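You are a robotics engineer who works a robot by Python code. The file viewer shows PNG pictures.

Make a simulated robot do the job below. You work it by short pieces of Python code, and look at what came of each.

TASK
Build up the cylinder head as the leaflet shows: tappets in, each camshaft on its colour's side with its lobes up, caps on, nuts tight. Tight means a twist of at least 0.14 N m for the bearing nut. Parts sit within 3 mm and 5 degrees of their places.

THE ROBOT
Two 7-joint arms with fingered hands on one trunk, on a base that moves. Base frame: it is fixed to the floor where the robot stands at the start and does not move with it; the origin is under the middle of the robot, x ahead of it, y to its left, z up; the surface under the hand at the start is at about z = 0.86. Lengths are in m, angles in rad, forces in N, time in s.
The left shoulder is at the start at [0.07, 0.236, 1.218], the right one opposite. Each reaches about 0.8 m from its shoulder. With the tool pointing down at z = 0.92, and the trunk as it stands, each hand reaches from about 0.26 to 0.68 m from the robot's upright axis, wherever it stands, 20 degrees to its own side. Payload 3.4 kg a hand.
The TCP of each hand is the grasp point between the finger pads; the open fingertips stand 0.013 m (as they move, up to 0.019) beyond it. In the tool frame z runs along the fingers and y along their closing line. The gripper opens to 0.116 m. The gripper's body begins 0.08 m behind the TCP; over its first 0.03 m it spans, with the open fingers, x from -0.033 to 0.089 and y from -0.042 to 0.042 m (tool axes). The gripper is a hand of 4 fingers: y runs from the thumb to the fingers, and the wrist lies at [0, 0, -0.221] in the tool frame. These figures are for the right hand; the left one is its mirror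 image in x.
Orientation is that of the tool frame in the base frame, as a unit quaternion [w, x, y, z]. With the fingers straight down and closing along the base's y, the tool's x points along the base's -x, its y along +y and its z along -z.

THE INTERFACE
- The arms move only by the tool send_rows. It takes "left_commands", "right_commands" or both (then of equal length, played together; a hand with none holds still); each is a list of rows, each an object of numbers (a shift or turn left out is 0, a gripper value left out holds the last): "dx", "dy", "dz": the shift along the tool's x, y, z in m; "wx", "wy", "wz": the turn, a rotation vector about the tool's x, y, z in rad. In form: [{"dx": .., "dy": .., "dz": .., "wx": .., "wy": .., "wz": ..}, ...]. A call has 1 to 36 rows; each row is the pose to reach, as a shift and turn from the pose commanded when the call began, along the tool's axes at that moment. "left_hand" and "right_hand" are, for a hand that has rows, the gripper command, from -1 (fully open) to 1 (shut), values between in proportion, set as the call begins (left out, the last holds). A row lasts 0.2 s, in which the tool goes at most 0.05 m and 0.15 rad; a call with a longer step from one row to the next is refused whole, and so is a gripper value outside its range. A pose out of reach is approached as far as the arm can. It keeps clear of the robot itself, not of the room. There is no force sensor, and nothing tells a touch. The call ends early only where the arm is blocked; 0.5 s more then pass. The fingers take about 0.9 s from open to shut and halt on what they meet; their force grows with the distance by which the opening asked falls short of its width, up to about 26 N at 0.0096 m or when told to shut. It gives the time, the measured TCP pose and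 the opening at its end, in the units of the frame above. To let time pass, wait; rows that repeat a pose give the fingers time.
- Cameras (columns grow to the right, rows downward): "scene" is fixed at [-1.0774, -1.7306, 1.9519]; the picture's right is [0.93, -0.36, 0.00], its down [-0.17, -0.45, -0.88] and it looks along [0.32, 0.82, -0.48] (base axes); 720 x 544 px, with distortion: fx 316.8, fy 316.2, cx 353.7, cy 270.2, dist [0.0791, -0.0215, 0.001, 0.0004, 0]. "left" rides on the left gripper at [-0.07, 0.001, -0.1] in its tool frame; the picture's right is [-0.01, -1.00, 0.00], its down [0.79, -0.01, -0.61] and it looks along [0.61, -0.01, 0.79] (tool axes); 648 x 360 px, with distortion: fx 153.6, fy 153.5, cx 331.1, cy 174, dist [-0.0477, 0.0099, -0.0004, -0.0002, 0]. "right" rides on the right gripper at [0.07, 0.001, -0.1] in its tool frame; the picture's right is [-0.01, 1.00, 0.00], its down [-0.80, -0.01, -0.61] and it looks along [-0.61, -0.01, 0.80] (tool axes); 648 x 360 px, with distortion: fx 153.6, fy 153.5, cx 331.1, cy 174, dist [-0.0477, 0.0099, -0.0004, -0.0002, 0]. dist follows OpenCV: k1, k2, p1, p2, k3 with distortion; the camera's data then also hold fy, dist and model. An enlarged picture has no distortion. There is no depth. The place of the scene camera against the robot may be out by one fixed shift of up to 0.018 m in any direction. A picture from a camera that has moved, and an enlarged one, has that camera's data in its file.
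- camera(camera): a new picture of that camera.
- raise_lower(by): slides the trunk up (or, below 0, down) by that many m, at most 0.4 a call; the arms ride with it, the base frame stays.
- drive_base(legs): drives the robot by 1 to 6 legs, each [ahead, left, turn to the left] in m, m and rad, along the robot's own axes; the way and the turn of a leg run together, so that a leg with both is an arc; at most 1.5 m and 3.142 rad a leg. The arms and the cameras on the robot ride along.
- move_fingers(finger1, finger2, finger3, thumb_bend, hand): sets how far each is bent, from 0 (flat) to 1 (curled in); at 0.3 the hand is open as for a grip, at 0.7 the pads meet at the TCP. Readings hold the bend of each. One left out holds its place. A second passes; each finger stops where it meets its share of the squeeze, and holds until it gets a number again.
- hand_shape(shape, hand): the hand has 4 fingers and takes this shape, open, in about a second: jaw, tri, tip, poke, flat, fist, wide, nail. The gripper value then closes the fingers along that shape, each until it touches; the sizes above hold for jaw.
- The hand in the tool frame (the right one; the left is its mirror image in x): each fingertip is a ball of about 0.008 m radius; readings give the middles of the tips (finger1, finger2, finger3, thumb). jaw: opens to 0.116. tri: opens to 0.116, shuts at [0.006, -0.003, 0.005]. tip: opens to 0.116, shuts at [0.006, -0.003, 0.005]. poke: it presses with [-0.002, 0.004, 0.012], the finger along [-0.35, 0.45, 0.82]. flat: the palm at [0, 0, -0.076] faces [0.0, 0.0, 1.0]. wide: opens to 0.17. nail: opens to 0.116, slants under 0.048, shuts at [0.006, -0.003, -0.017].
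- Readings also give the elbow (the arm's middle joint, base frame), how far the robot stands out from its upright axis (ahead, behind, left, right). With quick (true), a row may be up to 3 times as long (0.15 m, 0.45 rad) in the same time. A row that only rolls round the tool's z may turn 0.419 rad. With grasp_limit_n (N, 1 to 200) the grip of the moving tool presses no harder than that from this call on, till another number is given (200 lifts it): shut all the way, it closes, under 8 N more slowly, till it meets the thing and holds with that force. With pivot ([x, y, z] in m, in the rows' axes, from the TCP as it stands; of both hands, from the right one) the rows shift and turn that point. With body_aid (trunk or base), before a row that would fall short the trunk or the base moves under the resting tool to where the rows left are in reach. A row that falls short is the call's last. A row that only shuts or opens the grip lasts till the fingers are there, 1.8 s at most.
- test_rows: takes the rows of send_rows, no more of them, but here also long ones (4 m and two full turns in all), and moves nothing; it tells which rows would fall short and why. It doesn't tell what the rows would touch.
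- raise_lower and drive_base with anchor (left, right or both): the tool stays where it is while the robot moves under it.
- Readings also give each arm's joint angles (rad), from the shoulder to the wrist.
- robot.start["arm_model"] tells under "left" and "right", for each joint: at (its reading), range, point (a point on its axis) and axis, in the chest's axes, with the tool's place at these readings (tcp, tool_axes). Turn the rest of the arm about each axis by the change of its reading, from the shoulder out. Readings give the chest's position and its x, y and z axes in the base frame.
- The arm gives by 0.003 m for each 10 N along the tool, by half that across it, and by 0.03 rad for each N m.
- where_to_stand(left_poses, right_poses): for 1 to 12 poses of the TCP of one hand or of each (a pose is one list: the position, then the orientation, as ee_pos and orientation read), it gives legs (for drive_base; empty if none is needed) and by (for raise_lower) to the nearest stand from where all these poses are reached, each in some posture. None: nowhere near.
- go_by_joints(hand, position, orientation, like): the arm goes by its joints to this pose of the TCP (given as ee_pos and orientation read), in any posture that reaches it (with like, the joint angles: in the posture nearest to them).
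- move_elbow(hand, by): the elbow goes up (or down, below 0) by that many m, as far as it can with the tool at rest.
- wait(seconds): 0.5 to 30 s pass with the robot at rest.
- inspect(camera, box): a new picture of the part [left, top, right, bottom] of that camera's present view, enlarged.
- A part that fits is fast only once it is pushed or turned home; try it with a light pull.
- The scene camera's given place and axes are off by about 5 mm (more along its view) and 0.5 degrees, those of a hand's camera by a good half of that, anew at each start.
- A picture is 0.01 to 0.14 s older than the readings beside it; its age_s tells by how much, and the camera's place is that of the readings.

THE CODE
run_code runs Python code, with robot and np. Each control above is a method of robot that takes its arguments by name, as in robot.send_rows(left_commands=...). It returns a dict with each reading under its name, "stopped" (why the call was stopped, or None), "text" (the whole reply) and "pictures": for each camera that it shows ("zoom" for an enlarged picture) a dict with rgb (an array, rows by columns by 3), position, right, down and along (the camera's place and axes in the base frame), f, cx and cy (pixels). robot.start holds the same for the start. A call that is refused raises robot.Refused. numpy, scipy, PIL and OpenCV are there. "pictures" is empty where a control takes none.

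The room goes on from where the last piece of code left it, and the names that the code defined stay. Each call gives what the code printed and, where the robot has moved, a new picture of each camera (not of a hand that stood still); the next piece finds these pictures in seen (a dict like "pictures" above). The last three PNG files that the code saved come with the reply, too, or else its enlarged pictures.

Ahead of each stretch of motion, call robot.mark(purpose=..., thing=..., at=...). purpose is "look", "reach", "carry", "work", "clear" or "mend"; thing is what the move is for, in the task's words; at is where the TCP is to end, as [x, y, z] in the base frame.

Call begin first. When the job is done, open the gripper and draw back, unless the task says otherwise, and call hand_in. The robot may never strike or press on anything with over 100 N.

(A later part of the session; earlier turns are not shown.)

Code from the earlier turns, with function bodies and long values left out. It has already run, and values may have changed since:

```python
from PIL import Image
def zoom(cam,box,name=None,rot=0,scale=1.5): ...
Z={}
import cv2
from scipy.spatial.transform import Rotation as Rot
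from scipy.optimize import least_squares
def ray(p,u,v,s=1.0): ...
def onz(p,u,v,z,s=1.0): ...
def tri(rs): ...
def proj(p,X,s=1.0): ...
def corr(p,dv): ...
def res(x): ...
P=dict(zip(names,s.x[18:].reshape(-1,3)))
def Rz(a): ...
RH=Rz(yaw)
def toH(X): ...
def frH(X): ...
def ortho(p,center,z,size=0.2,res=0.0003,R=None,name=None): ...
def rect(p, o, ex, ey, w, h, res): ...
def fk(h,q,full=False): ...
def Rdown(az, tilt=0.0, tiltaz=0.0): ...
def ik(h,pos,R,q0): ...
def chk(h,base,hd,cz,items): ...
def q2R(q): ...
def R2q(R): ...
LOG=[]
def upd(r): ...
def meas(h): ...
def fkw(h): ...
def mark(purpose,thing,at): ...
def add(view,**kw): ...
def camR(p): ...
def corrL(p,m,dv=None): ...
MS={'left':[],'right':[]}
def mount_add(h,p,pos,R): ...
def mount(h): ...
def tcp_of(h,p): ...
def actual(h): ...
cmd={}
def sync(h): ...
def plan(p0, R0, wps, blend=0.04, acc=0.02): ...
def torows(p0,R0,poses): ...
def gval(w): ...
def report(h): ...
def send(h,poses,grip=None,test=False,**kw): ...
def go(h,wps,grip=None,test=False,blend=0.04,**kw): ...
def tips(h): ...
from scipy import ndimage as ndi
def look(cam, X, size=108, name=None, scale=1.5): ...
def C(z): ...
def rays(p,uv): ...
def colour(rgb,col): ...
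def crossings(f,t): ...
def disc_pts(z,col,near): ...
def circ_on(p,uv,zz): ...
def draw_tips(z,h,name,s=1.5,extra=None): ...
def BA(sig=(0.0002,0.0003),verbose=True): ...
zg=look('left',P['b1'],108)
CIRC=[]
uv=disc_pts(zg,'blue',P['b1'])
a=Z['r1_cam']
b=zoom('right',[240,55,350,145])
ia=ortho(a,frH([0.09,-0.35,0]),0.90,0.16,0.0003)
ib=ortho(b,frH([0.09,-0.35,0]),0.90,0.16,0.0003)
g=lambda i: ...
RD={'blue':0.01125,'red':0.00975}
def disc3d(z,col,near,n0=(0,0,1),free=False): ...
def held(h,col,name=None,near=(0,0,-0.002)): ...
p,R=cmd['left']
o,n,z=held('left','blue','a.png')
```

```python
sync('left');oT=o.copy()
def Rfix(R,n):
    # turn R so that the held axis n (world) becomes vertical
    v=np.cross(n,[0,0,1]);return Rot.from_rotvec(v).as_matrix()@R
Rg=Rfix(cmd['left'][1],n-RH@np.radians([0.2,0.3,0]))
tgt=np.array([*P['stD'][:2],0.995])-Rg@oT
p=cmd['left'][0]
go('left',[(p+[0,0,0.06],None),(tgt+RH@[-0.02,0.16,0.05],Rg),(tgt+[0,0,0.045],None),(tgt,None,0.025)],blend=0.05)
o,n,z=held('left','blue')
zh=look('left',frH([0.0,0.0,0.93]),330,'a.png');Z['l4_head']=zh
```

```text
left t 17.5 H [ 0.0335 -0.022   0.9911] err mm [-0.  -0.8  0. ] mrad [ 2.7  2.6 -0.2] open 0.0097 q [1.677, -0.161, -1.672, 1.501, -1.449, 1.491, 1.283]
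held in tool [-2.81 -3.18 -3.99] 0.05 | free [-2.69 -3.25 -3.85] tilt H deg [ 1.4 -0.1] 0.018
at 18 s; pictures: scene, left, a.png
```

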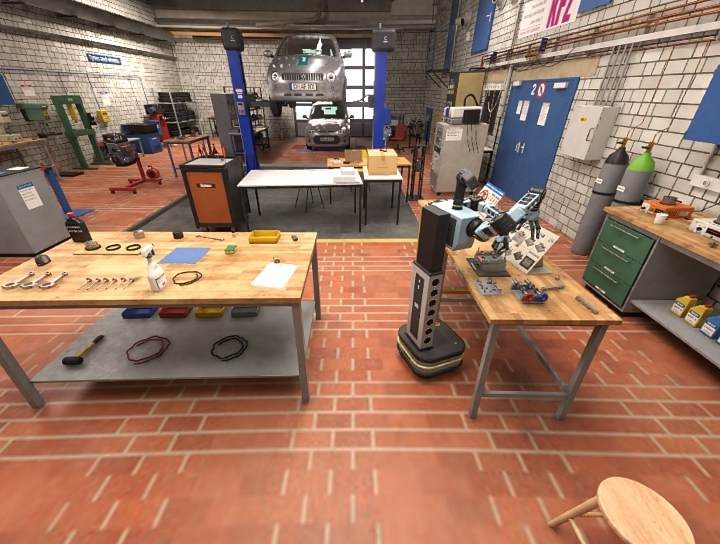

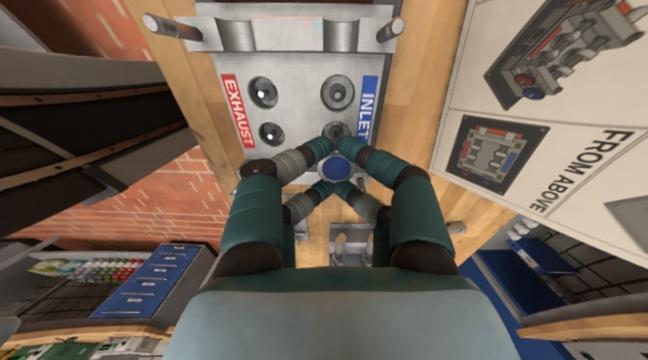

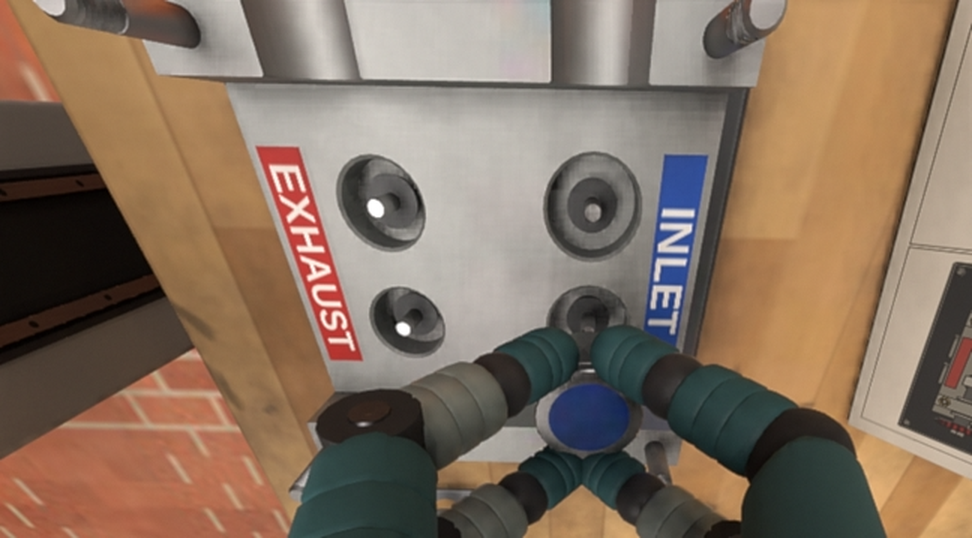

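```python
za=look('left',frH([0.036,0.005,0.928]),130,'a.png');zb=look('left',frH([-0.045,0.0,0.928]),170)
im=ortho(C(zh),frH([0,0.0025,0]),0.928,0.18,0.00018)
Image.fromarray(im).save('b.png')
```

```text
at 18 s; pictures: a.png, b.png
```

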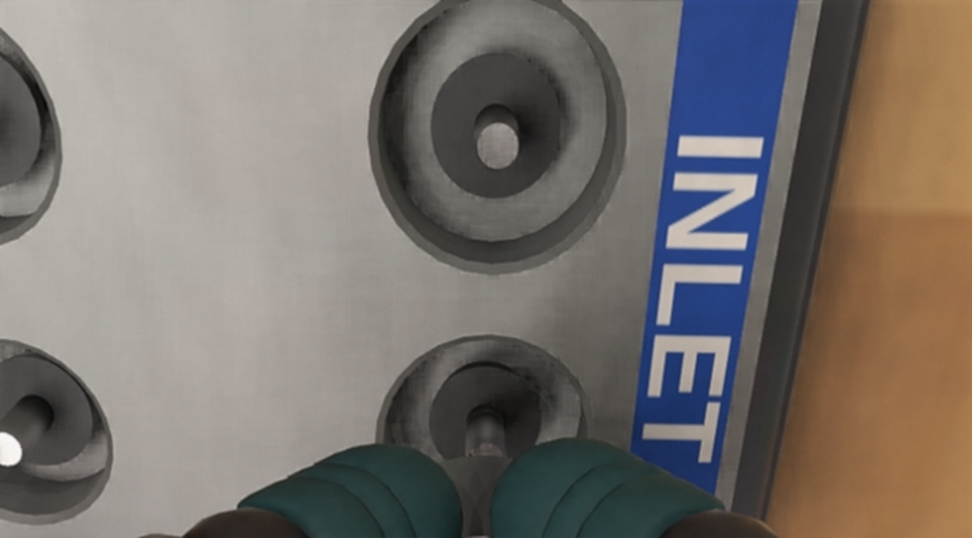

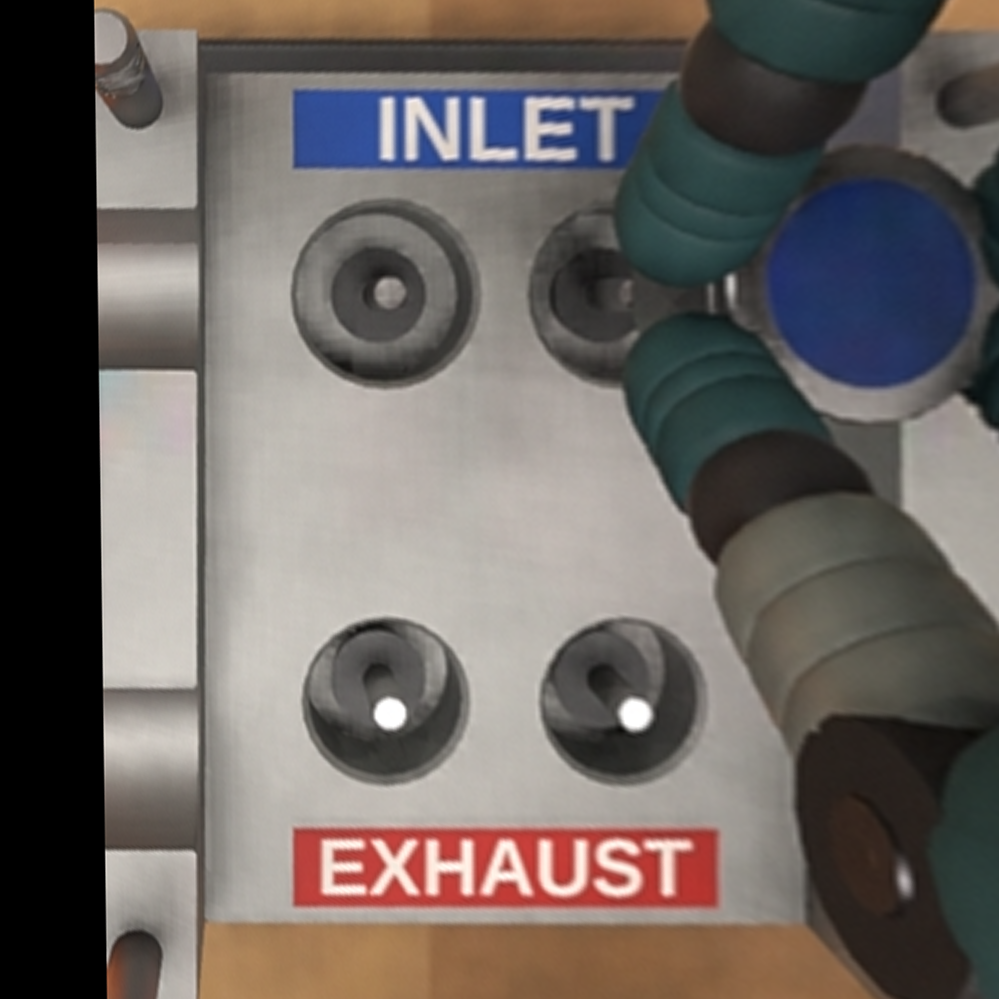

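```python
HP=dict(Rb=0.0167,Rr=0.0147,l0=0.0585,l1=0.072,ly=0.0375)
def circle(c,r,n=48,ax=2):
    th=np.linspace(0,2*np.pi,n,endpoint=False);a=np.zeros((n,3));t=np.zeros((n,3));i,j=[k for k in range(3) if k!=ax]
    a[:,i]=np.cos(th);a[:,j]=np.sin(th);t[:,i]=-np.sin(th);t[:,j]=np.cos(th)
    return np.array(c)+r*a,a
def line(a,b,nrm,n=16,m=0.06):
    f=np.linspace(m,1-m,n)[:,None];return np.array(a)*(1-f)+np.array(b)*f,np.tile(np.array(nrm,float),(n,1))
def deck_model(hp,skip=()):
    E=[]
    for nm,x,y in(('A',-1,1),('B',1,1),('C',-1,-1),('D',1,-1)):
        if nm not in skip: E.append((*circle([0.036*x,0.021*y,0],hp['Rb'] if x>0 else hp['Rr']),'lum'))
    for s,col in((1,'blue'),(-1,'red')):
        a,b,y=s*hp['l0'],s*hp['l1'],hp['ly']
        E+=[(*line([a,-y,0],[a,y,0],[-s,0,0],24),col),(*line([b,-y,0],[b,y,0],[s,0,0],24),col),(*line([a,y,0],[b,y,0],[0,1,0],8,0.15),col),(*line([a,-y,0],[b,-y,0],[0,-1,0],8,0.15),col)]
    return E
def chan(z,k):
    cache=z.setdefault('_c',{})
    if k not in cache:
        a=ndi.gaussian_filter(z['rgb'].astype(float),(0.8,0.8,0))
        if k=='teal': cache[k]=ndi.binary_dilation(ndi.binary_opening((a[...,1]-a[...,0])/(a[...,1]+a[...,0]+10)>0.12)&((a[...,2]-a[...,1])/(a[...,2]+a[...,1]+10)<0.1),iterations=4)
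        else: cache[k]={'lum':a.mean(2),'dark':-a.mean(2),'blue':a[...,0]-a[...,2],'red':a[...,1]-a[...,0],'brass':a[...,2]-a[...,0]}.get(k,a.mean(2))
    return cache[k]
def poseT(x,R0): return x[:3],Rot.from_rotvec(x[3:6]).as_matrix()@R0
def find_edges(z,E,t,R,win,thr=2.5):
    p=C(z);out=[];Hh,Ww=z['rgb'].shape[:2];off=0
    for X,N,k in E:
        W=X@R.T+t;uv=proj(p,W);tang=np.gradient(uv,axis=0);n=np.stack([tang[:,1],-tang[:,0]],1);n/=np.linalg.norm(n,axis=1)[:,None]+1e-9
        dn=proj(p,W+0.001*N@R.T)-uv;sg=(dn*n).sum(1);n*=np.sign(sg)[:,None]
        ppm=p['f']/((W-p['position'])@p['along'])
        for i in range(len(X)):
            w=max(2.5,win*ppm[i]);s=np.arange(-w-1,w+1.01,0.25);q=uv[i]+s[:,None]*n[i]
            if ppm[i]<0 or q.min()<2 or q[:,0].max()>Ww-3 or q[:,1].max()>Hh-3: continue
            if chan(z,'teal')[int(uv[i,1]),int(uv[i,0])]: continue
            v=ndi.map_coordinates(chan(z,k),[q[:,1],q[:,0]],order=1);g=(v[4:]-v[:-4]);s2=s[2:-2]
            if k=='abs': g=np.abs(g)
            j=np.argmax(g*np.exp(-0.5*(s2/w)**2))
            if g[j]<thr or j in(0,len(g)-1): continue
            a,b=max(0,j-4),min(len(g),j+5);ww=np.clip(g[a:b]-0.6*g[j],0,None)
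            out.append((off+i,*(uv[i]+(ww@s2[a:b]/ww.sum())*n[i]),*n[i],ppm[i]))
        off+=len(X)
    return np.array(out).reshape(-1,6)
def fit_model(zs,mk,t0,R0,par=None,wins=(0.004,0.002,0.001,0.0005),rp=(0.004,0.004,0.02),tp=0.005,draw=None,thr=2.5):
    par=dict(par or {});keys=list(par);x=np.r_[t0,0,0,0,[par[k] for k in keys]]
    for win in wins:
        E=mk(dict(zip(keys,x[6:])));ed=[find_edges(z,E,*poseT(x,R0),win,thr) for z in zs];Cs=[C(z) for z in zs]
        def f(x):
            E=mk(dict(zip(keys,x[6:])));t,R=poseT(x,R0);X=np.vstack([e[0] for e in E])@R.T+t;r=[]
            for p,e in zip(Cs,ed):
                if len(e): r.append(((proj(p,X[e[:,0].astype(int)])-e[:,1:3])*e[:,3:5]).sum(1)/e[:,5]/(win/5))
            return np.concatenate(r+[(x[:3]-t0)/tp,x[3:6]/np.array(rp)])
        s=least_squares(f,x,loss='cauchy',x_scale=0.001);x=s.x
    r=s.fun[:-6]*win/5*1000;t,R=poseT(x,R0)
    print('fit n',len(r),'inl',int((np.abs(r)<0.2).sum()),'med mm',round(np.median(np.abs(r)),3),'H',np.round(toH(t)*1000,2),'rot deg',np.round(np.degrees(x[3:6]@RH),2),{k:round(v*1000,2) for k,v in zip(keys,x[6:])})
    if draw:
        E=mk(dict(zip(keys,x[6:])));X=np.vstack([e[0] for e in E])@R.T+t;z=zs[0];im=cv2.resize(z['rgb'],None,fx=1.5,fy=1.5,interpolation=cv2.INTER_CUBIC)
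        for u,v in proj(C(z),X,1.5):
            if abs(u)<5000 and abs(v)<5000: cv2.circle(im,(int(round(u)),int(round(v))),1,(0,255,0),-1)
        Image.fromarray(im).save(draw)
    return t,R,dict(zip(keys,x[6:]))
t,R,_=fit_model([zh,za,zb],lambda q:deck_model(HP),frH([0,0.0015,0.9305]),RH,wins=(0.003,0.002,0.001))
t,R,hp=fit_model([zh,za,zb],deck_model,t,RH,HP,wins=(0.001,0.0005,0.0005),draw='a.png',rp=(0.01,0.01,0.02))
```

```text
fit n 635 inl 434 med mm 0.131 H [  1.05   2.33 931.22] rot deg [-0.09  0.26  0.01] {}
fit n 632 inl 563 med mm 0.058 H [  1.03   2.24 931.07] rot deg [-0.13  0.33 -0.03] {'Rb': np.float64(16.82), 'Rr': np.float64(14.82), 'l0': np.float64(58.23), 'l1': np.float64(72.18), 'ly': np.float64(37.42)}
at 18 s; pictures: a.png
```

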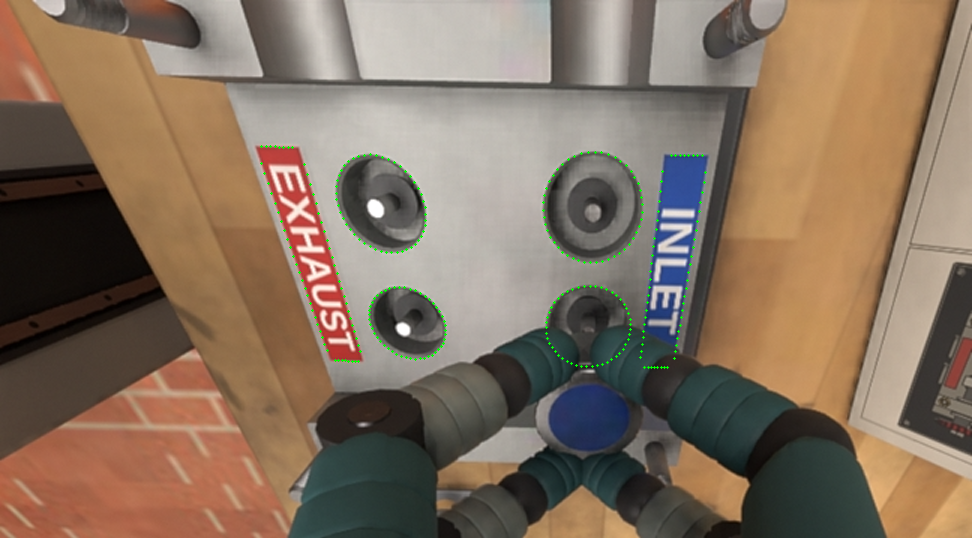

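```python
HP.update(hp);HEAD={'left':(t,R)}
BORE={'A':np.array([-.036,.021,0]),'B':np.array([.036,.021,0]),'C':np.array([-.036,-.021,0]),'D':np.array([.036,-.021,0])}
def deck(h,skip=(),draw=None,wins=(0.003,0.0015,0.0007,0.0005)):
    t,R=HEAD[h];zs=[look(h,t,330),look(h,t+R@[0.045,0,0],170),look(h,t+R@[-0.045,0,0],170)]
    t,R,_=fit_model(zs,lambda q:deck_model(HP,skip),t,R,wins=wins,rp=(0.01,0.01,0.02),draw=draw);HEAD[h]=(t,R);return t,R,zs
TH=0.025
def tappet_goal(h,col,bore,top,near=(0,0,-0.002),name=None,level=True):
    # pose of the hand that puts the held tappet on the bore's axis with its top `top` above the deck
    o,n,z=held(h,col,name,near);pos,R=tcp_of(h,z);c=pos+R@o;t,Rh=HEAD[h]
    b=Rh.T@(c-n*TH-t)-BORE[bore];nl=Rh.T@n
    print('bottom off mm',np.round(b*1000,2),'tilt deg',np.round(np.degrees(nl[:2]),1))
    dR=Rot.from_rotvec(np.cross(n,Rh[:,2])).as_matrix() if level else np.eye(3)
    Rg=dR@R;return t+Rh@(BORE[bore]+[0,0,top]+(0 if level else nl*TH*[1,1,0]))-Rg@o,Rg,b
sync('left');pg,Rg,b=tappet_goal('left','blue','D',TH+0.003)
go('left',[(pg+[0,0,0.015],Rg,0.02),(pg,None,0.01)],blend=0.01)
t,R,zs=deck('left',skip='D',draw='a.png')
pg,Rg,b=tappet_goal('left','blue','D',TH+0.003)
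z=look('scene',frH([0.02,0,0.97]),50,'b.png',1)
```

```text
held in tool [-2.83 -3.18 -4.03] 0.05 | free [-2.72 -3.25 -3.89] tilt H deg [ 1.3 -0.1] 0.018
bottom off mm [-0.99 -0.65 39.11] tilt deg [ 1.  -0.2]
left t 18.9 H [ 0.0326 -0.0215  0.9553] err mm [-1.3 -0.1  0.3] mrad [-4.8  2.2 -1.3] open 0.0096 q [1.625, -0.161, -1.74, 1.513, -1.511, 1.415, 1.297]
fit n 466 inl 453 med mm 0.04 H [  0.35   2.6  931.8 ] rot deg [-0.13 -0.04 -0.07] {}
held in tool [-2.69 -3.59 -3.77] 0.058 | free [-2.73 -3.54 -3.78] tilt H deg [ 1.8 -0.3] 0.014
bottom off mm [-0.93 -0.24  2.41] tilt deg [ 1.5 -0.5]
at 19 s; pictures: scene, left, a.png, b.png
```

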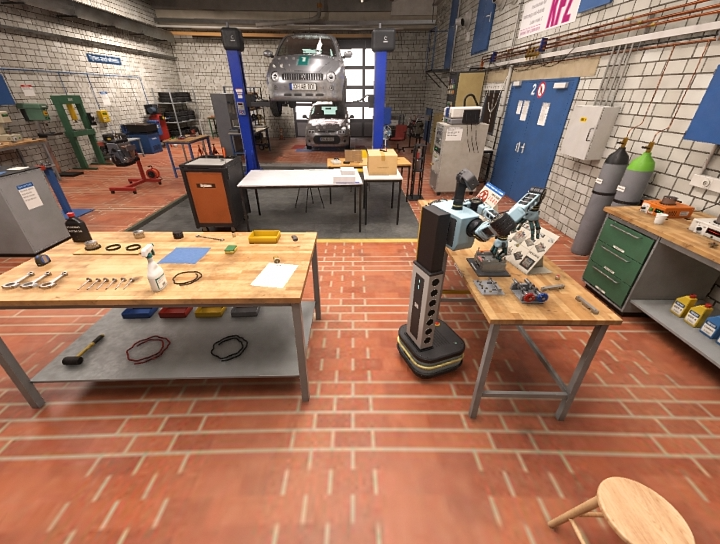

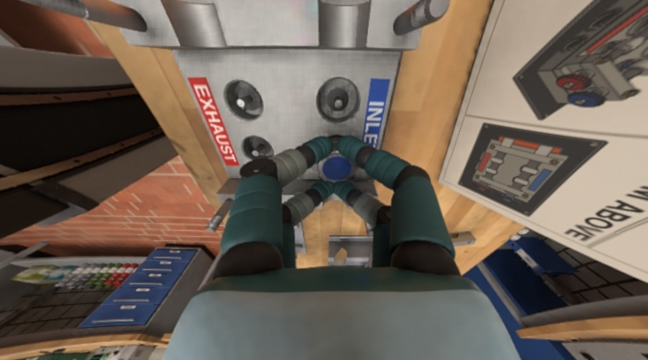

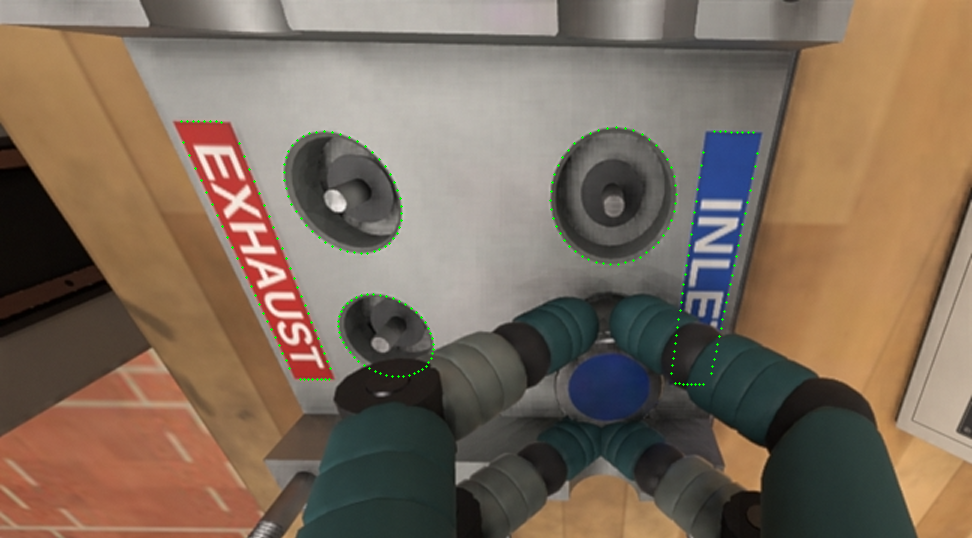

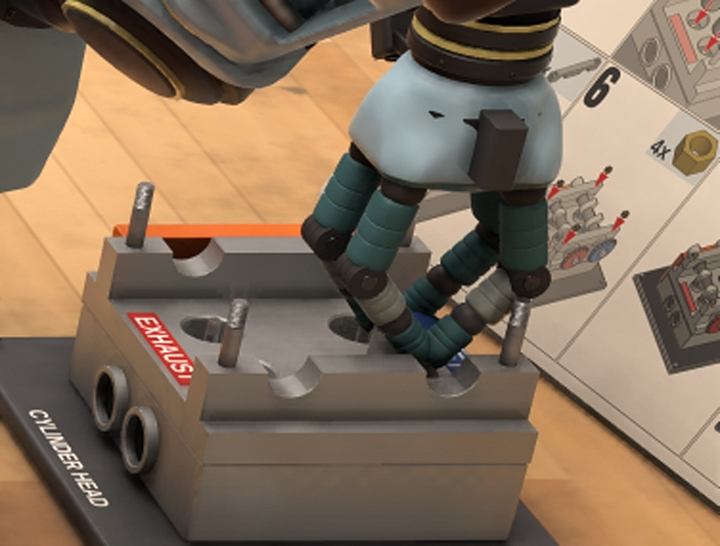

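```python
sync('left');pg,Rg,b=tappet_goal('left','blue','D',TH+0.0005)
go('left',[(pg,Rg,0.004),(pg+[0,0,-0.009],None,0.003)],blend=0.0005)
t,R,zs=deck('left',skip='D')
_=tappet_goal('left','blue','D',TH,name='a.png');tips('left')
```

```text
held in tool [-2.86 -3.49 -3.96] 0.072 | free [-2.72 -3.54 -3.78] tilt H deg [ 1.8 -0.3] 0.015
bottom off mm [-0.92 -0.25  2.4 ] tilt deg [ 1.5 -0.5]
left t 20.4 H [ 0.0333 -0.0205  0.944 ] err mm [ 0.3  0.5 -0.3] mrad [1.8 0.9 2.5] open 0.0096 q [1.613, -0.152, -1.763, 1.534, -1.546, 1.381, 1.314]
fit n 435 inl 425 med mm 0.047 H [  0.45   2.31 931.43] rot deg [-0.02 -0.14  0.11] {}
held in tool [-83.05   2.75 -99.42] 0.0 | free [-83.05   2.75 -99.42] tilt H deg [0. 0.] 0.0
bottom off mm [-8.47 79.49 88.32] tilt deg [-0.1 -0.3]
[[-19.2   7.6   2.4]
 [ 19.2   4.1   1.8]
 [ 18.9  -5.4   2.3]
 [-20.1 -10.1   3.3]] [0.7, 0.73, 0.72, 0.66] 0.0096
at 20 s; pictures: scene, left, a.png
```

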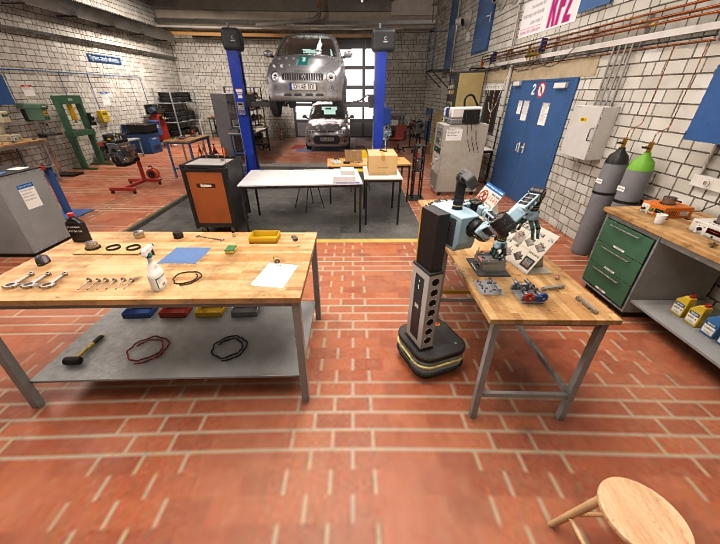

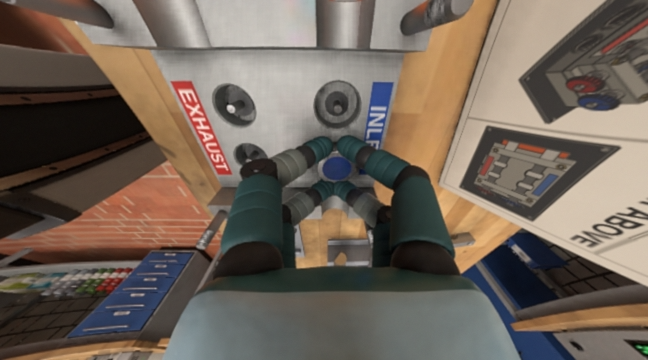

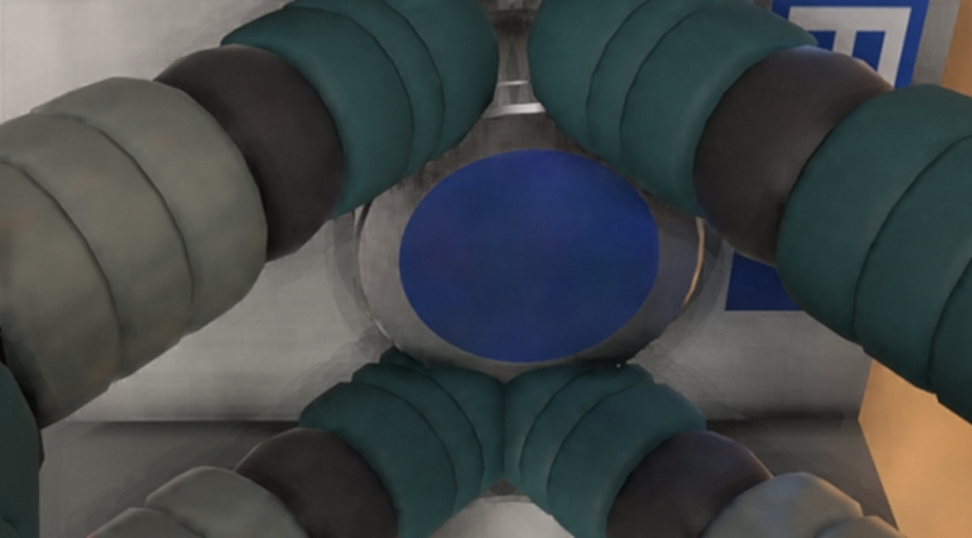

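```python
def disc_pts(z,col,near):
    c=ndi.gaussian_filter(colour(z['rgb'],col),1.0);p=C(z);u,v=proj(p,near)[0];rp=RD[col]*p['f']/((near-p['position'])@p['along'])
    a=ndi.gaussian_filter(z['rgb'].astype(float),(1,1,0))
    m=(c>0.2)&(a[...,2]>1.3*a[...,1]) if col=='blue' else (c>0.27)&(a[...,2]>0.75*a[...,1])
    m=ndi.binary_opening(m,iterations=max(1,int(rp/8)));lab,n=ndi.label(m)
    best=min([i for i in range(1,n+1) if (lab==i).sum()>0.5*rp*rp],key=lambda i:np.hypot(*(np.array(ndi.center_of_mass(lab==i))[::-1]-[u,v])))
    b=ndi.binary_fill_holes(lab==best)
    k=(lambda x:x[...,2]-x[...,0]) if col=='blue' else (lambda x:x[...,0]-x[...,1])
    inn=ndi.binary_erosion(b,iterations=4)&~ndi.binary_erosion(b,iterations=7);out=ndi.binary_dilation(b,iterations=7)&~ndi.binary_dilation(b,iterations=4)
    loc=lambda w:ndi.gaussian_filter(k(a)*w,5)/(ndi.gaussian_filter(w*1.0,5)+1e-9)
    f=k(a)-(loc(inn)+loc(out))/2
    f[~ndi.binary_dilation(b,iterations=4)]=-50;f[ndi.binary_erosion(b,iterations=4)]=50
    return crossings(f,0)
pg,Rg,b=tappet_goal('left','blue','D',TH)
if -0.0105<b[2]<-0.006:
    sync('left');p,R=cmd['left'];mark('clear','blue tappet',p+[0,0,0.085])
    send('left',[(p,R)],grip=gval(0.042))
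    z=look('left',HEAD['left'][0]+RH@BORE['D'],130,'a.png')
    c,tl,sd=disc3d(z,'blue',HEAD['left'][0]+RH@(BORE['D']+[0,0,0.01]),free=True);print('in head',HEAD['left'][1].T@(c-HEAD['left'][0])*1000,np.degrees(tl),sd)
```

```text
held in tool [-2.56 -3.53 -3.62] 0.033 | free [-2.77 -3.52 -3.89] tilt H deg [ 0.8 -0.4] 0.013
bottom off mm [-0.04  1.11 -8.44] tilt deg [ 0.6 -0.7]
left t 21.9 H [ 0.0339 -0.0217  0.943 ] err mm [ 0.6 -1.1 -1. ] mrad [ 0.3  1.  -1.2] open 0.0434 q [1.611, -0.152, -1.763, 1.534, -1.546, 1.379, 1.314]
in head [ 36.1197 -20.4861  10.7664] [0.1385 0.151 ] 1.0072266393428009e-05
at 22 s; pictures: scene, left, a.png
```

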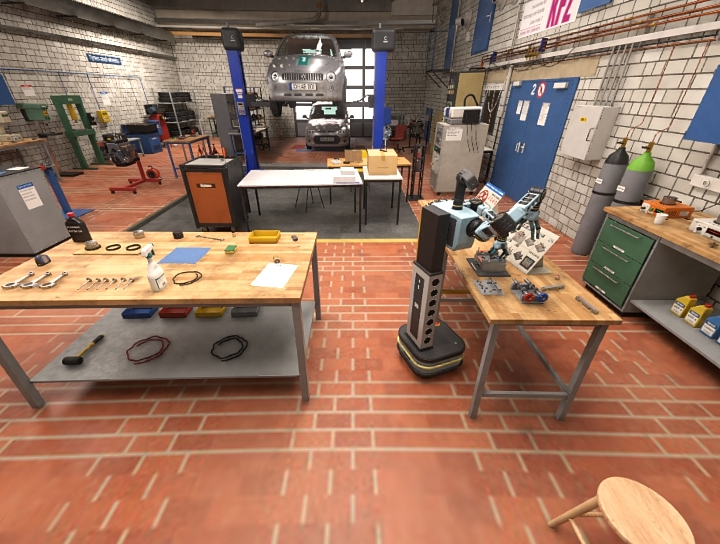

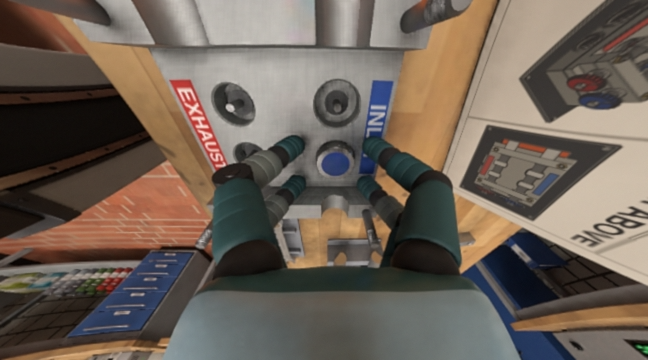

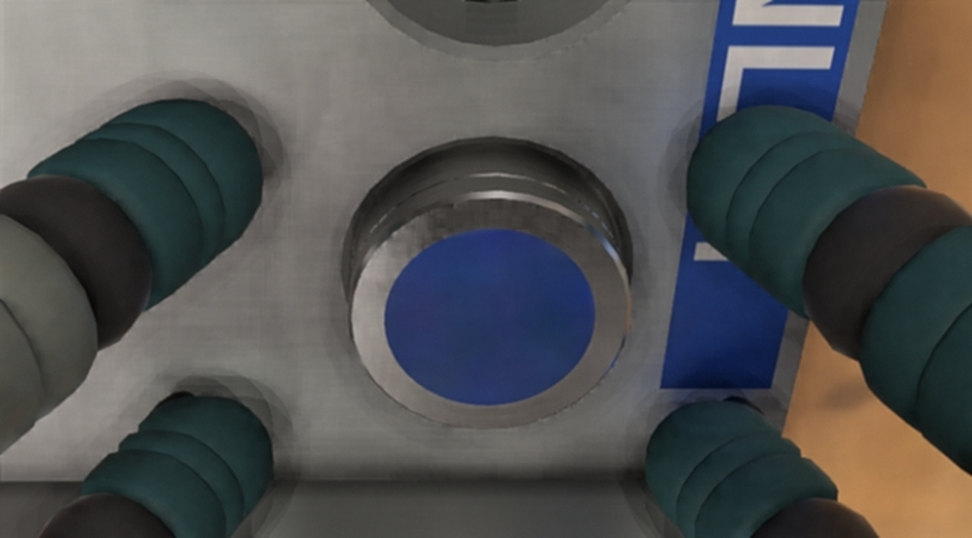

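```python
p,R=cmd['left'];tgt=frH([-0.110,0.3225,0.8862])
mark('reach','blue tappet',tgt)
go('left',[(p+[0,0,0.085],Rdown(-90),0.035),(frH([-0.09,0.26,1.02]),None),(tgt+[0,0,0.05],None),(tgt,None,0.018)],blend=0.04)
o,n,z=held('left','blue');print(toH(actual('left')[0]+actual('left')[1]@o))
if np.hypot(o[0]+0.0015,o[1])<0.003:
    send('left',[cmd['left']],grip=1,grasp_limit_n=12);tips('left')
    o,n,z=held('left','blue','a.png')
```

```text
left t 26.3 H [-0.1079  0.3231  0.8855] err mm [ 2.1  0.6 -0.7] mrad [ 3.6 -4.7  1. ] open 0.0421 q [1.529, 1.255, -1.943, 2.335, -1.88, 1.285, 0.759]
held in tool [-0.46  1.15 -4.15] 0.006 | free [-0.47  1.15 -4.17] tilt H deg [ 0.1 -0. ] 0.005
[-0.1091  0.3235  0.8896]
left t 28.3 H [-0.1078  0.3231  0.8854] err mm [ 2.2  0.6 -0.8] mrad [ 3.5 -4.7  0.7] open 0.0032 q [1.527, 1.255, -1.943, 2.335, -1.88, 1.285, 0.759]
[[-18.4   8.5   4.4]
 [ 19.5   9.1   4.5]
 [ 18.8  -9.2   4.2]
 [-19.8  -5.6   3.4]] [0.7, 0.69, 0.69, 0.72] 0.0032
held in tool [-1.16 -1.36 -4.34] 0.044 | free [-1.52 -1.35 -4.83] tilt H deg [ 0.5 -0.8] 0.006
at 28 s; pictures: scene, left, a.png
```

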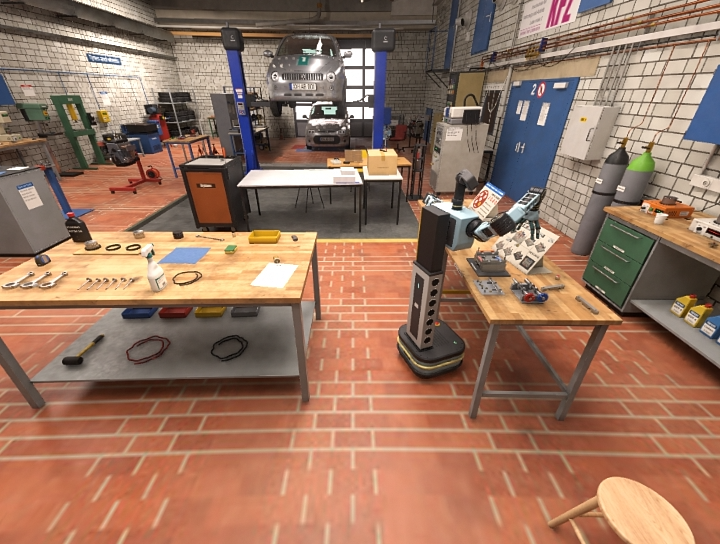

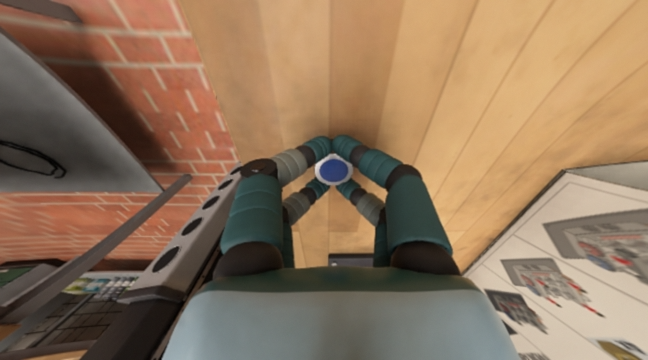

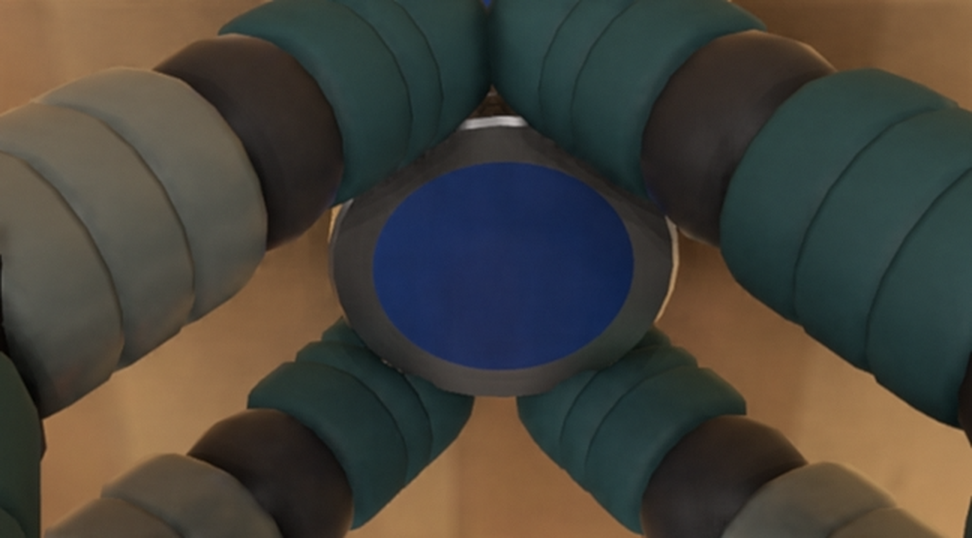

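```python
t,Rh=HEAD['left'];p,R=cmd['left'];tgt=t+RH@(BORE['B']+[0,0,0.046])-R@o
mark('carry','blue tappet',tgt+[0,0,-0.029])
go('left',[(p+[0,0,0.05],None,0.025),(frH([-0.07,0.24,1.035]),None),(np.r_[tgt[:2],1.035],None),(tgt,None,0.02)],blend=0.035)
deck('left',skip='BD');sync('left');pg,Rg,b=tappet_goal('left','blue','B',TH+0.003)
if np.hypot(*b[:2])<0.006:
    go('left',[(pg+[0,0,0.008],Rg,0.01),(pg,None,0.006)],blend=0.005)
    deck('left',skip='BD',draw='a.png');sync('left');pg,Rg,b=tappet_goal('left','blue','B',TH+0.0005)
```

```text
left t 32.4 H [0.0352 0.0202 0.9726] err mm [ 0.1 -1.6  0. ] mrad [ 4.7 -3.5  0.1] open 0.0013 q [1.663, 0.0, -1.712, 1.644, -1.494, 1.422, 1.264]
fit n 284 inl 254 med mm 0.058 H [  0.19   2.56 931.13] rot deg [ 0.46  0.17 -0.18] {}
held in tool [11.27 -4.15 11.05] 0.675 | free [ 7.98 -3.84  6.63] tilt H deg [-4.9 -2.1] 0.28
bottom off mm [  4.94 -10.27  10.14] tilt deg [-5.2 -1.9]
at 32 s; pictures: scene, left, 167_zoom.png, 169_zoom.png, 173_zoom.png
```

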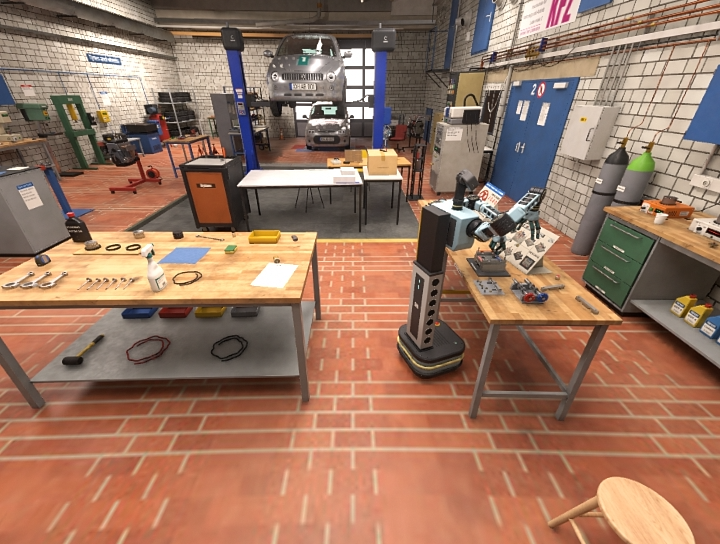

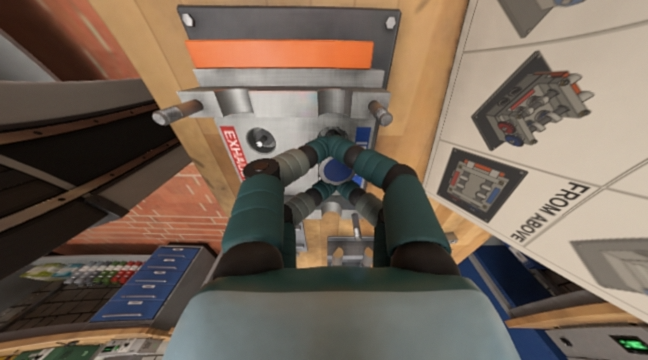

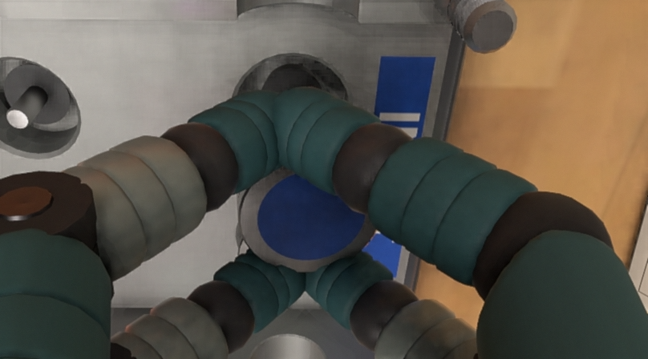

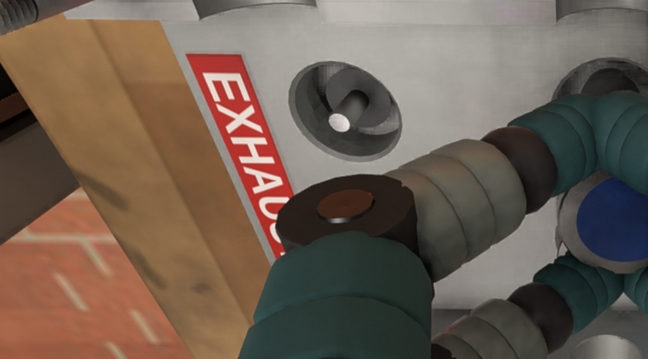

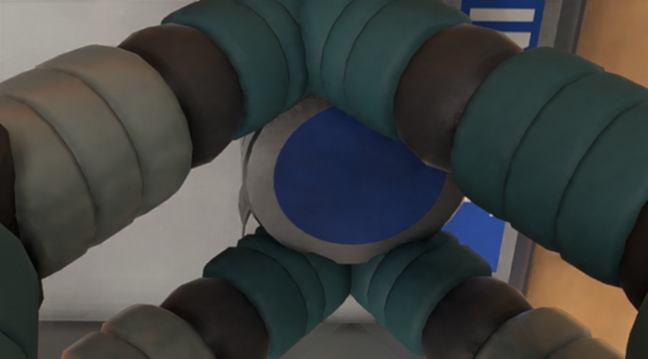

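```python
def disc3d(z,col,near,n0=(0,0,1),free=False,draw=None):
    uv=disc_pts(z,col,near);p=C(z);o=p['position']
    # keep only edge points that have the grey rim outside them
    cen=uv.mean(0);dr=(uv-cen)/np.linalg.norm(uv-cen,axis=1)[:,None];q=np.clip(uv+5*dr,0,np.array(z['rgb'].shape[1::-1])-1).astype(int)
    ok=~chan(z,'teal')[q[:,1],q[:,0]];uv=uv[ok];d=rays(p,uv)
    def f(x,d):
        n=np.array([x[3],x[4],1.]) if free else np.array(n0,float);n/=np.linalg.norm(n)
        X=o+d*(((x[:3]-o)@n)/(d@n))[:,None]
        return np.r_[np.linalg.norm(X-x[:3],axis=1)-RD[col],1e-6*x[3:]]
    rng=np.random.default_rng(0);best=None;ang=np.arctan2(*(uv-cen).T[::-1])
    for a0 in np.arange(-np.pi,np.pi,np.pi/4):
        sel=np.cos(ang-a0)>-0.5
        s=least_squares(f,np.r_[near,0,0],args=(d[sel],),x_scale=[1e-3]*3+[0.02]*2,max_nfev=30)
        s=least_squares(f,s.x,args=(d,),loss='cauchy',f_scale=0.00003,x_scale=[1e-3]*3+[0.02]*2,max_nfev=60)
        if best is None or s.cost<best.cost: best=s
    s=best;inl=np.abs(s.fun[:-2])<0.00008
    if draw:
        im=cv2.resize(z['rgb'],None,fx=1.5,fy=1.5,interpolation=cv2.INTER_CUBIC);n=np.r_[s.x[3:],1];n/=np.linalg.norm(n);a=np.cross(n,[1,0,0]);a/=np.linalg.norm(a);b=np.cross(n,a);th=np.linspace(0,6.283,60)
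        for rr,dz in((RD[col],0),(RD[col]/0.75,0),(RD[col]/0.75,TH)):
            for u,v in proj(p,s.x[:3]-dz*n+rr*(np.outer(np.cos(th),a)+np.outer(np.sin(th),b)),1.5): cv2.circle(im,(int(round(u)),int(round(v))),1,(0,255,0),-1)
        Image.fromarray(im).save(draw)
    return s.x[:3],s.x[3:],1-inl.mean()
def held(h,col,name=None,near=(0,0,-0.002)):
    pos,R=actual(h);z=look(h,pos+R@np.array(near),120);pos,R=tcp_of(h,z)
    c2,t,bad=disc3d(z,col,pos+R@np.array(near),free=True,draw=name)
    print('held in tool',np.round(R.T@(c2-pos)*1000,2),'tilt H deg',np.round(np.degrees(np.r_[t,0]@RH)[:2],1),'outliers',round(bad,2))
    return R.T@(c2-pos),np.r_[t,1]/np.linalg.norm(np.r_[t,1]),z
tips('left')
pg,Rg,b=tappet_goal('left','blue','B',TH+0.003,name='a.png')
z=look('scene',frH([0.03,0.02,0.965]),36,'b.png',1.2)
z=look('right',frH([0.03,0.02,0.965]),70,'c.png')
```

```text
[[-19.2   6.2   3.6]
 [ 18.7   3.8   2.2]
 [ 18.5  -8.9   4. ]
 [-19.5  -1.3   0.6]] [0.71, 0.72, 0.69, 0.75] 0.0013
held in tool [-2.31 -4.58 -4.6 ] tilt H deg [5.7 1.3] outliers 0.16
bottom off mm [ 0.96 -1.5  21.4 ] tilt deg [5.3 1.5]
at 32 s; pictures: a.png, b.png, c.png
```

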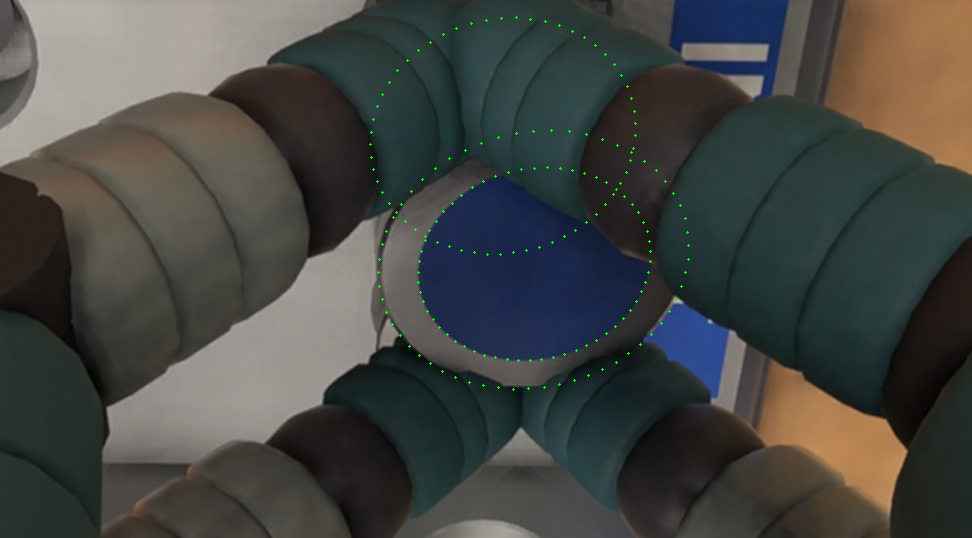

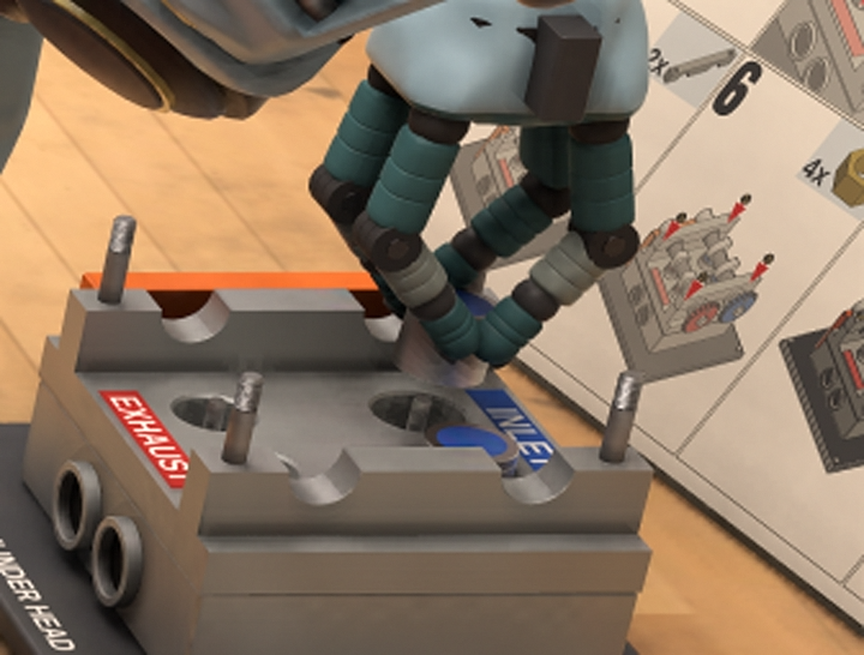

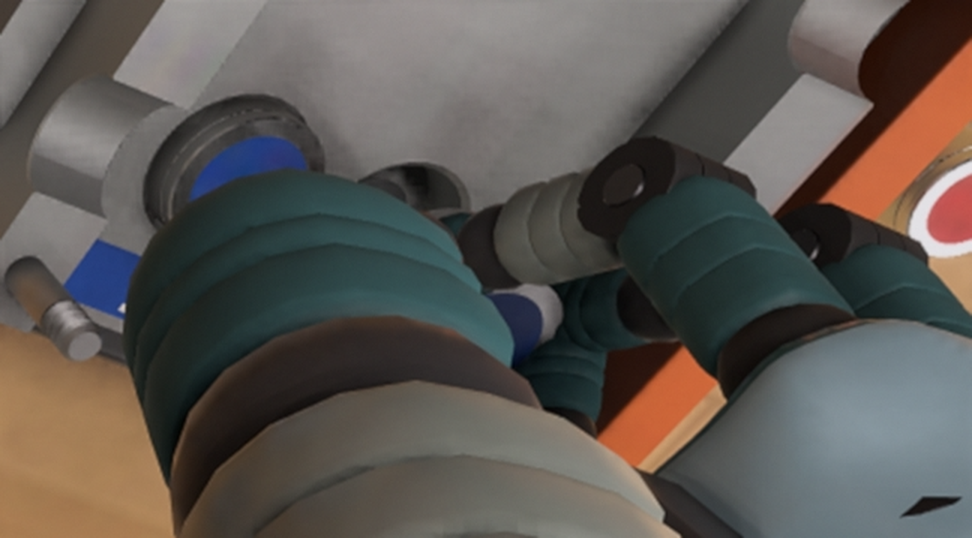

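```python
sync('left')
go('left',[(pg+[0,0,0.006],Rg,0.008),(pg,None,0.006)],blend=0.004)
deck('left',skip='D');sync('left');pg,Rg,b=tappet_goal('left','blue','B',TH+0.0005,name='a.png');tips('left')
z=look('scene',frH([0.03,0.02,0.95]),36,'b.png',1.2)
```

```text
left t 33.7 H [0.0327 0.0213 0.9545] err mm [0.4 0.1 0.6] mrad [ 0.5  2.7 -0.7] open 0.001 q [1.669, 0.003, -1.77, 1.73, -1.606, 1.367, 1.36]
fit n 231 inl 195 med mm 0.056 H [  0.79   1.03 931.58] rot deg [-0.23 -0.12  0.04] {}
held in tool [-2.6  -4.57 -4.89] tilt H deg [1. 0.] outliers 0.16
bottom off mm [-0.47  1.76  3.45] tilt deg [ 0.8 -0. ]
[[-19.2   6.2   3.6]
 [ 18.7   3.8   2.2]
 [ 18.5  -8.9   4. ]
 [-19.5  -1.3   0.6]] [0.71, 0.73, 0.69, 0.75] 0.001
at 34 s; pictures: scene, left, a.png, b.png
```

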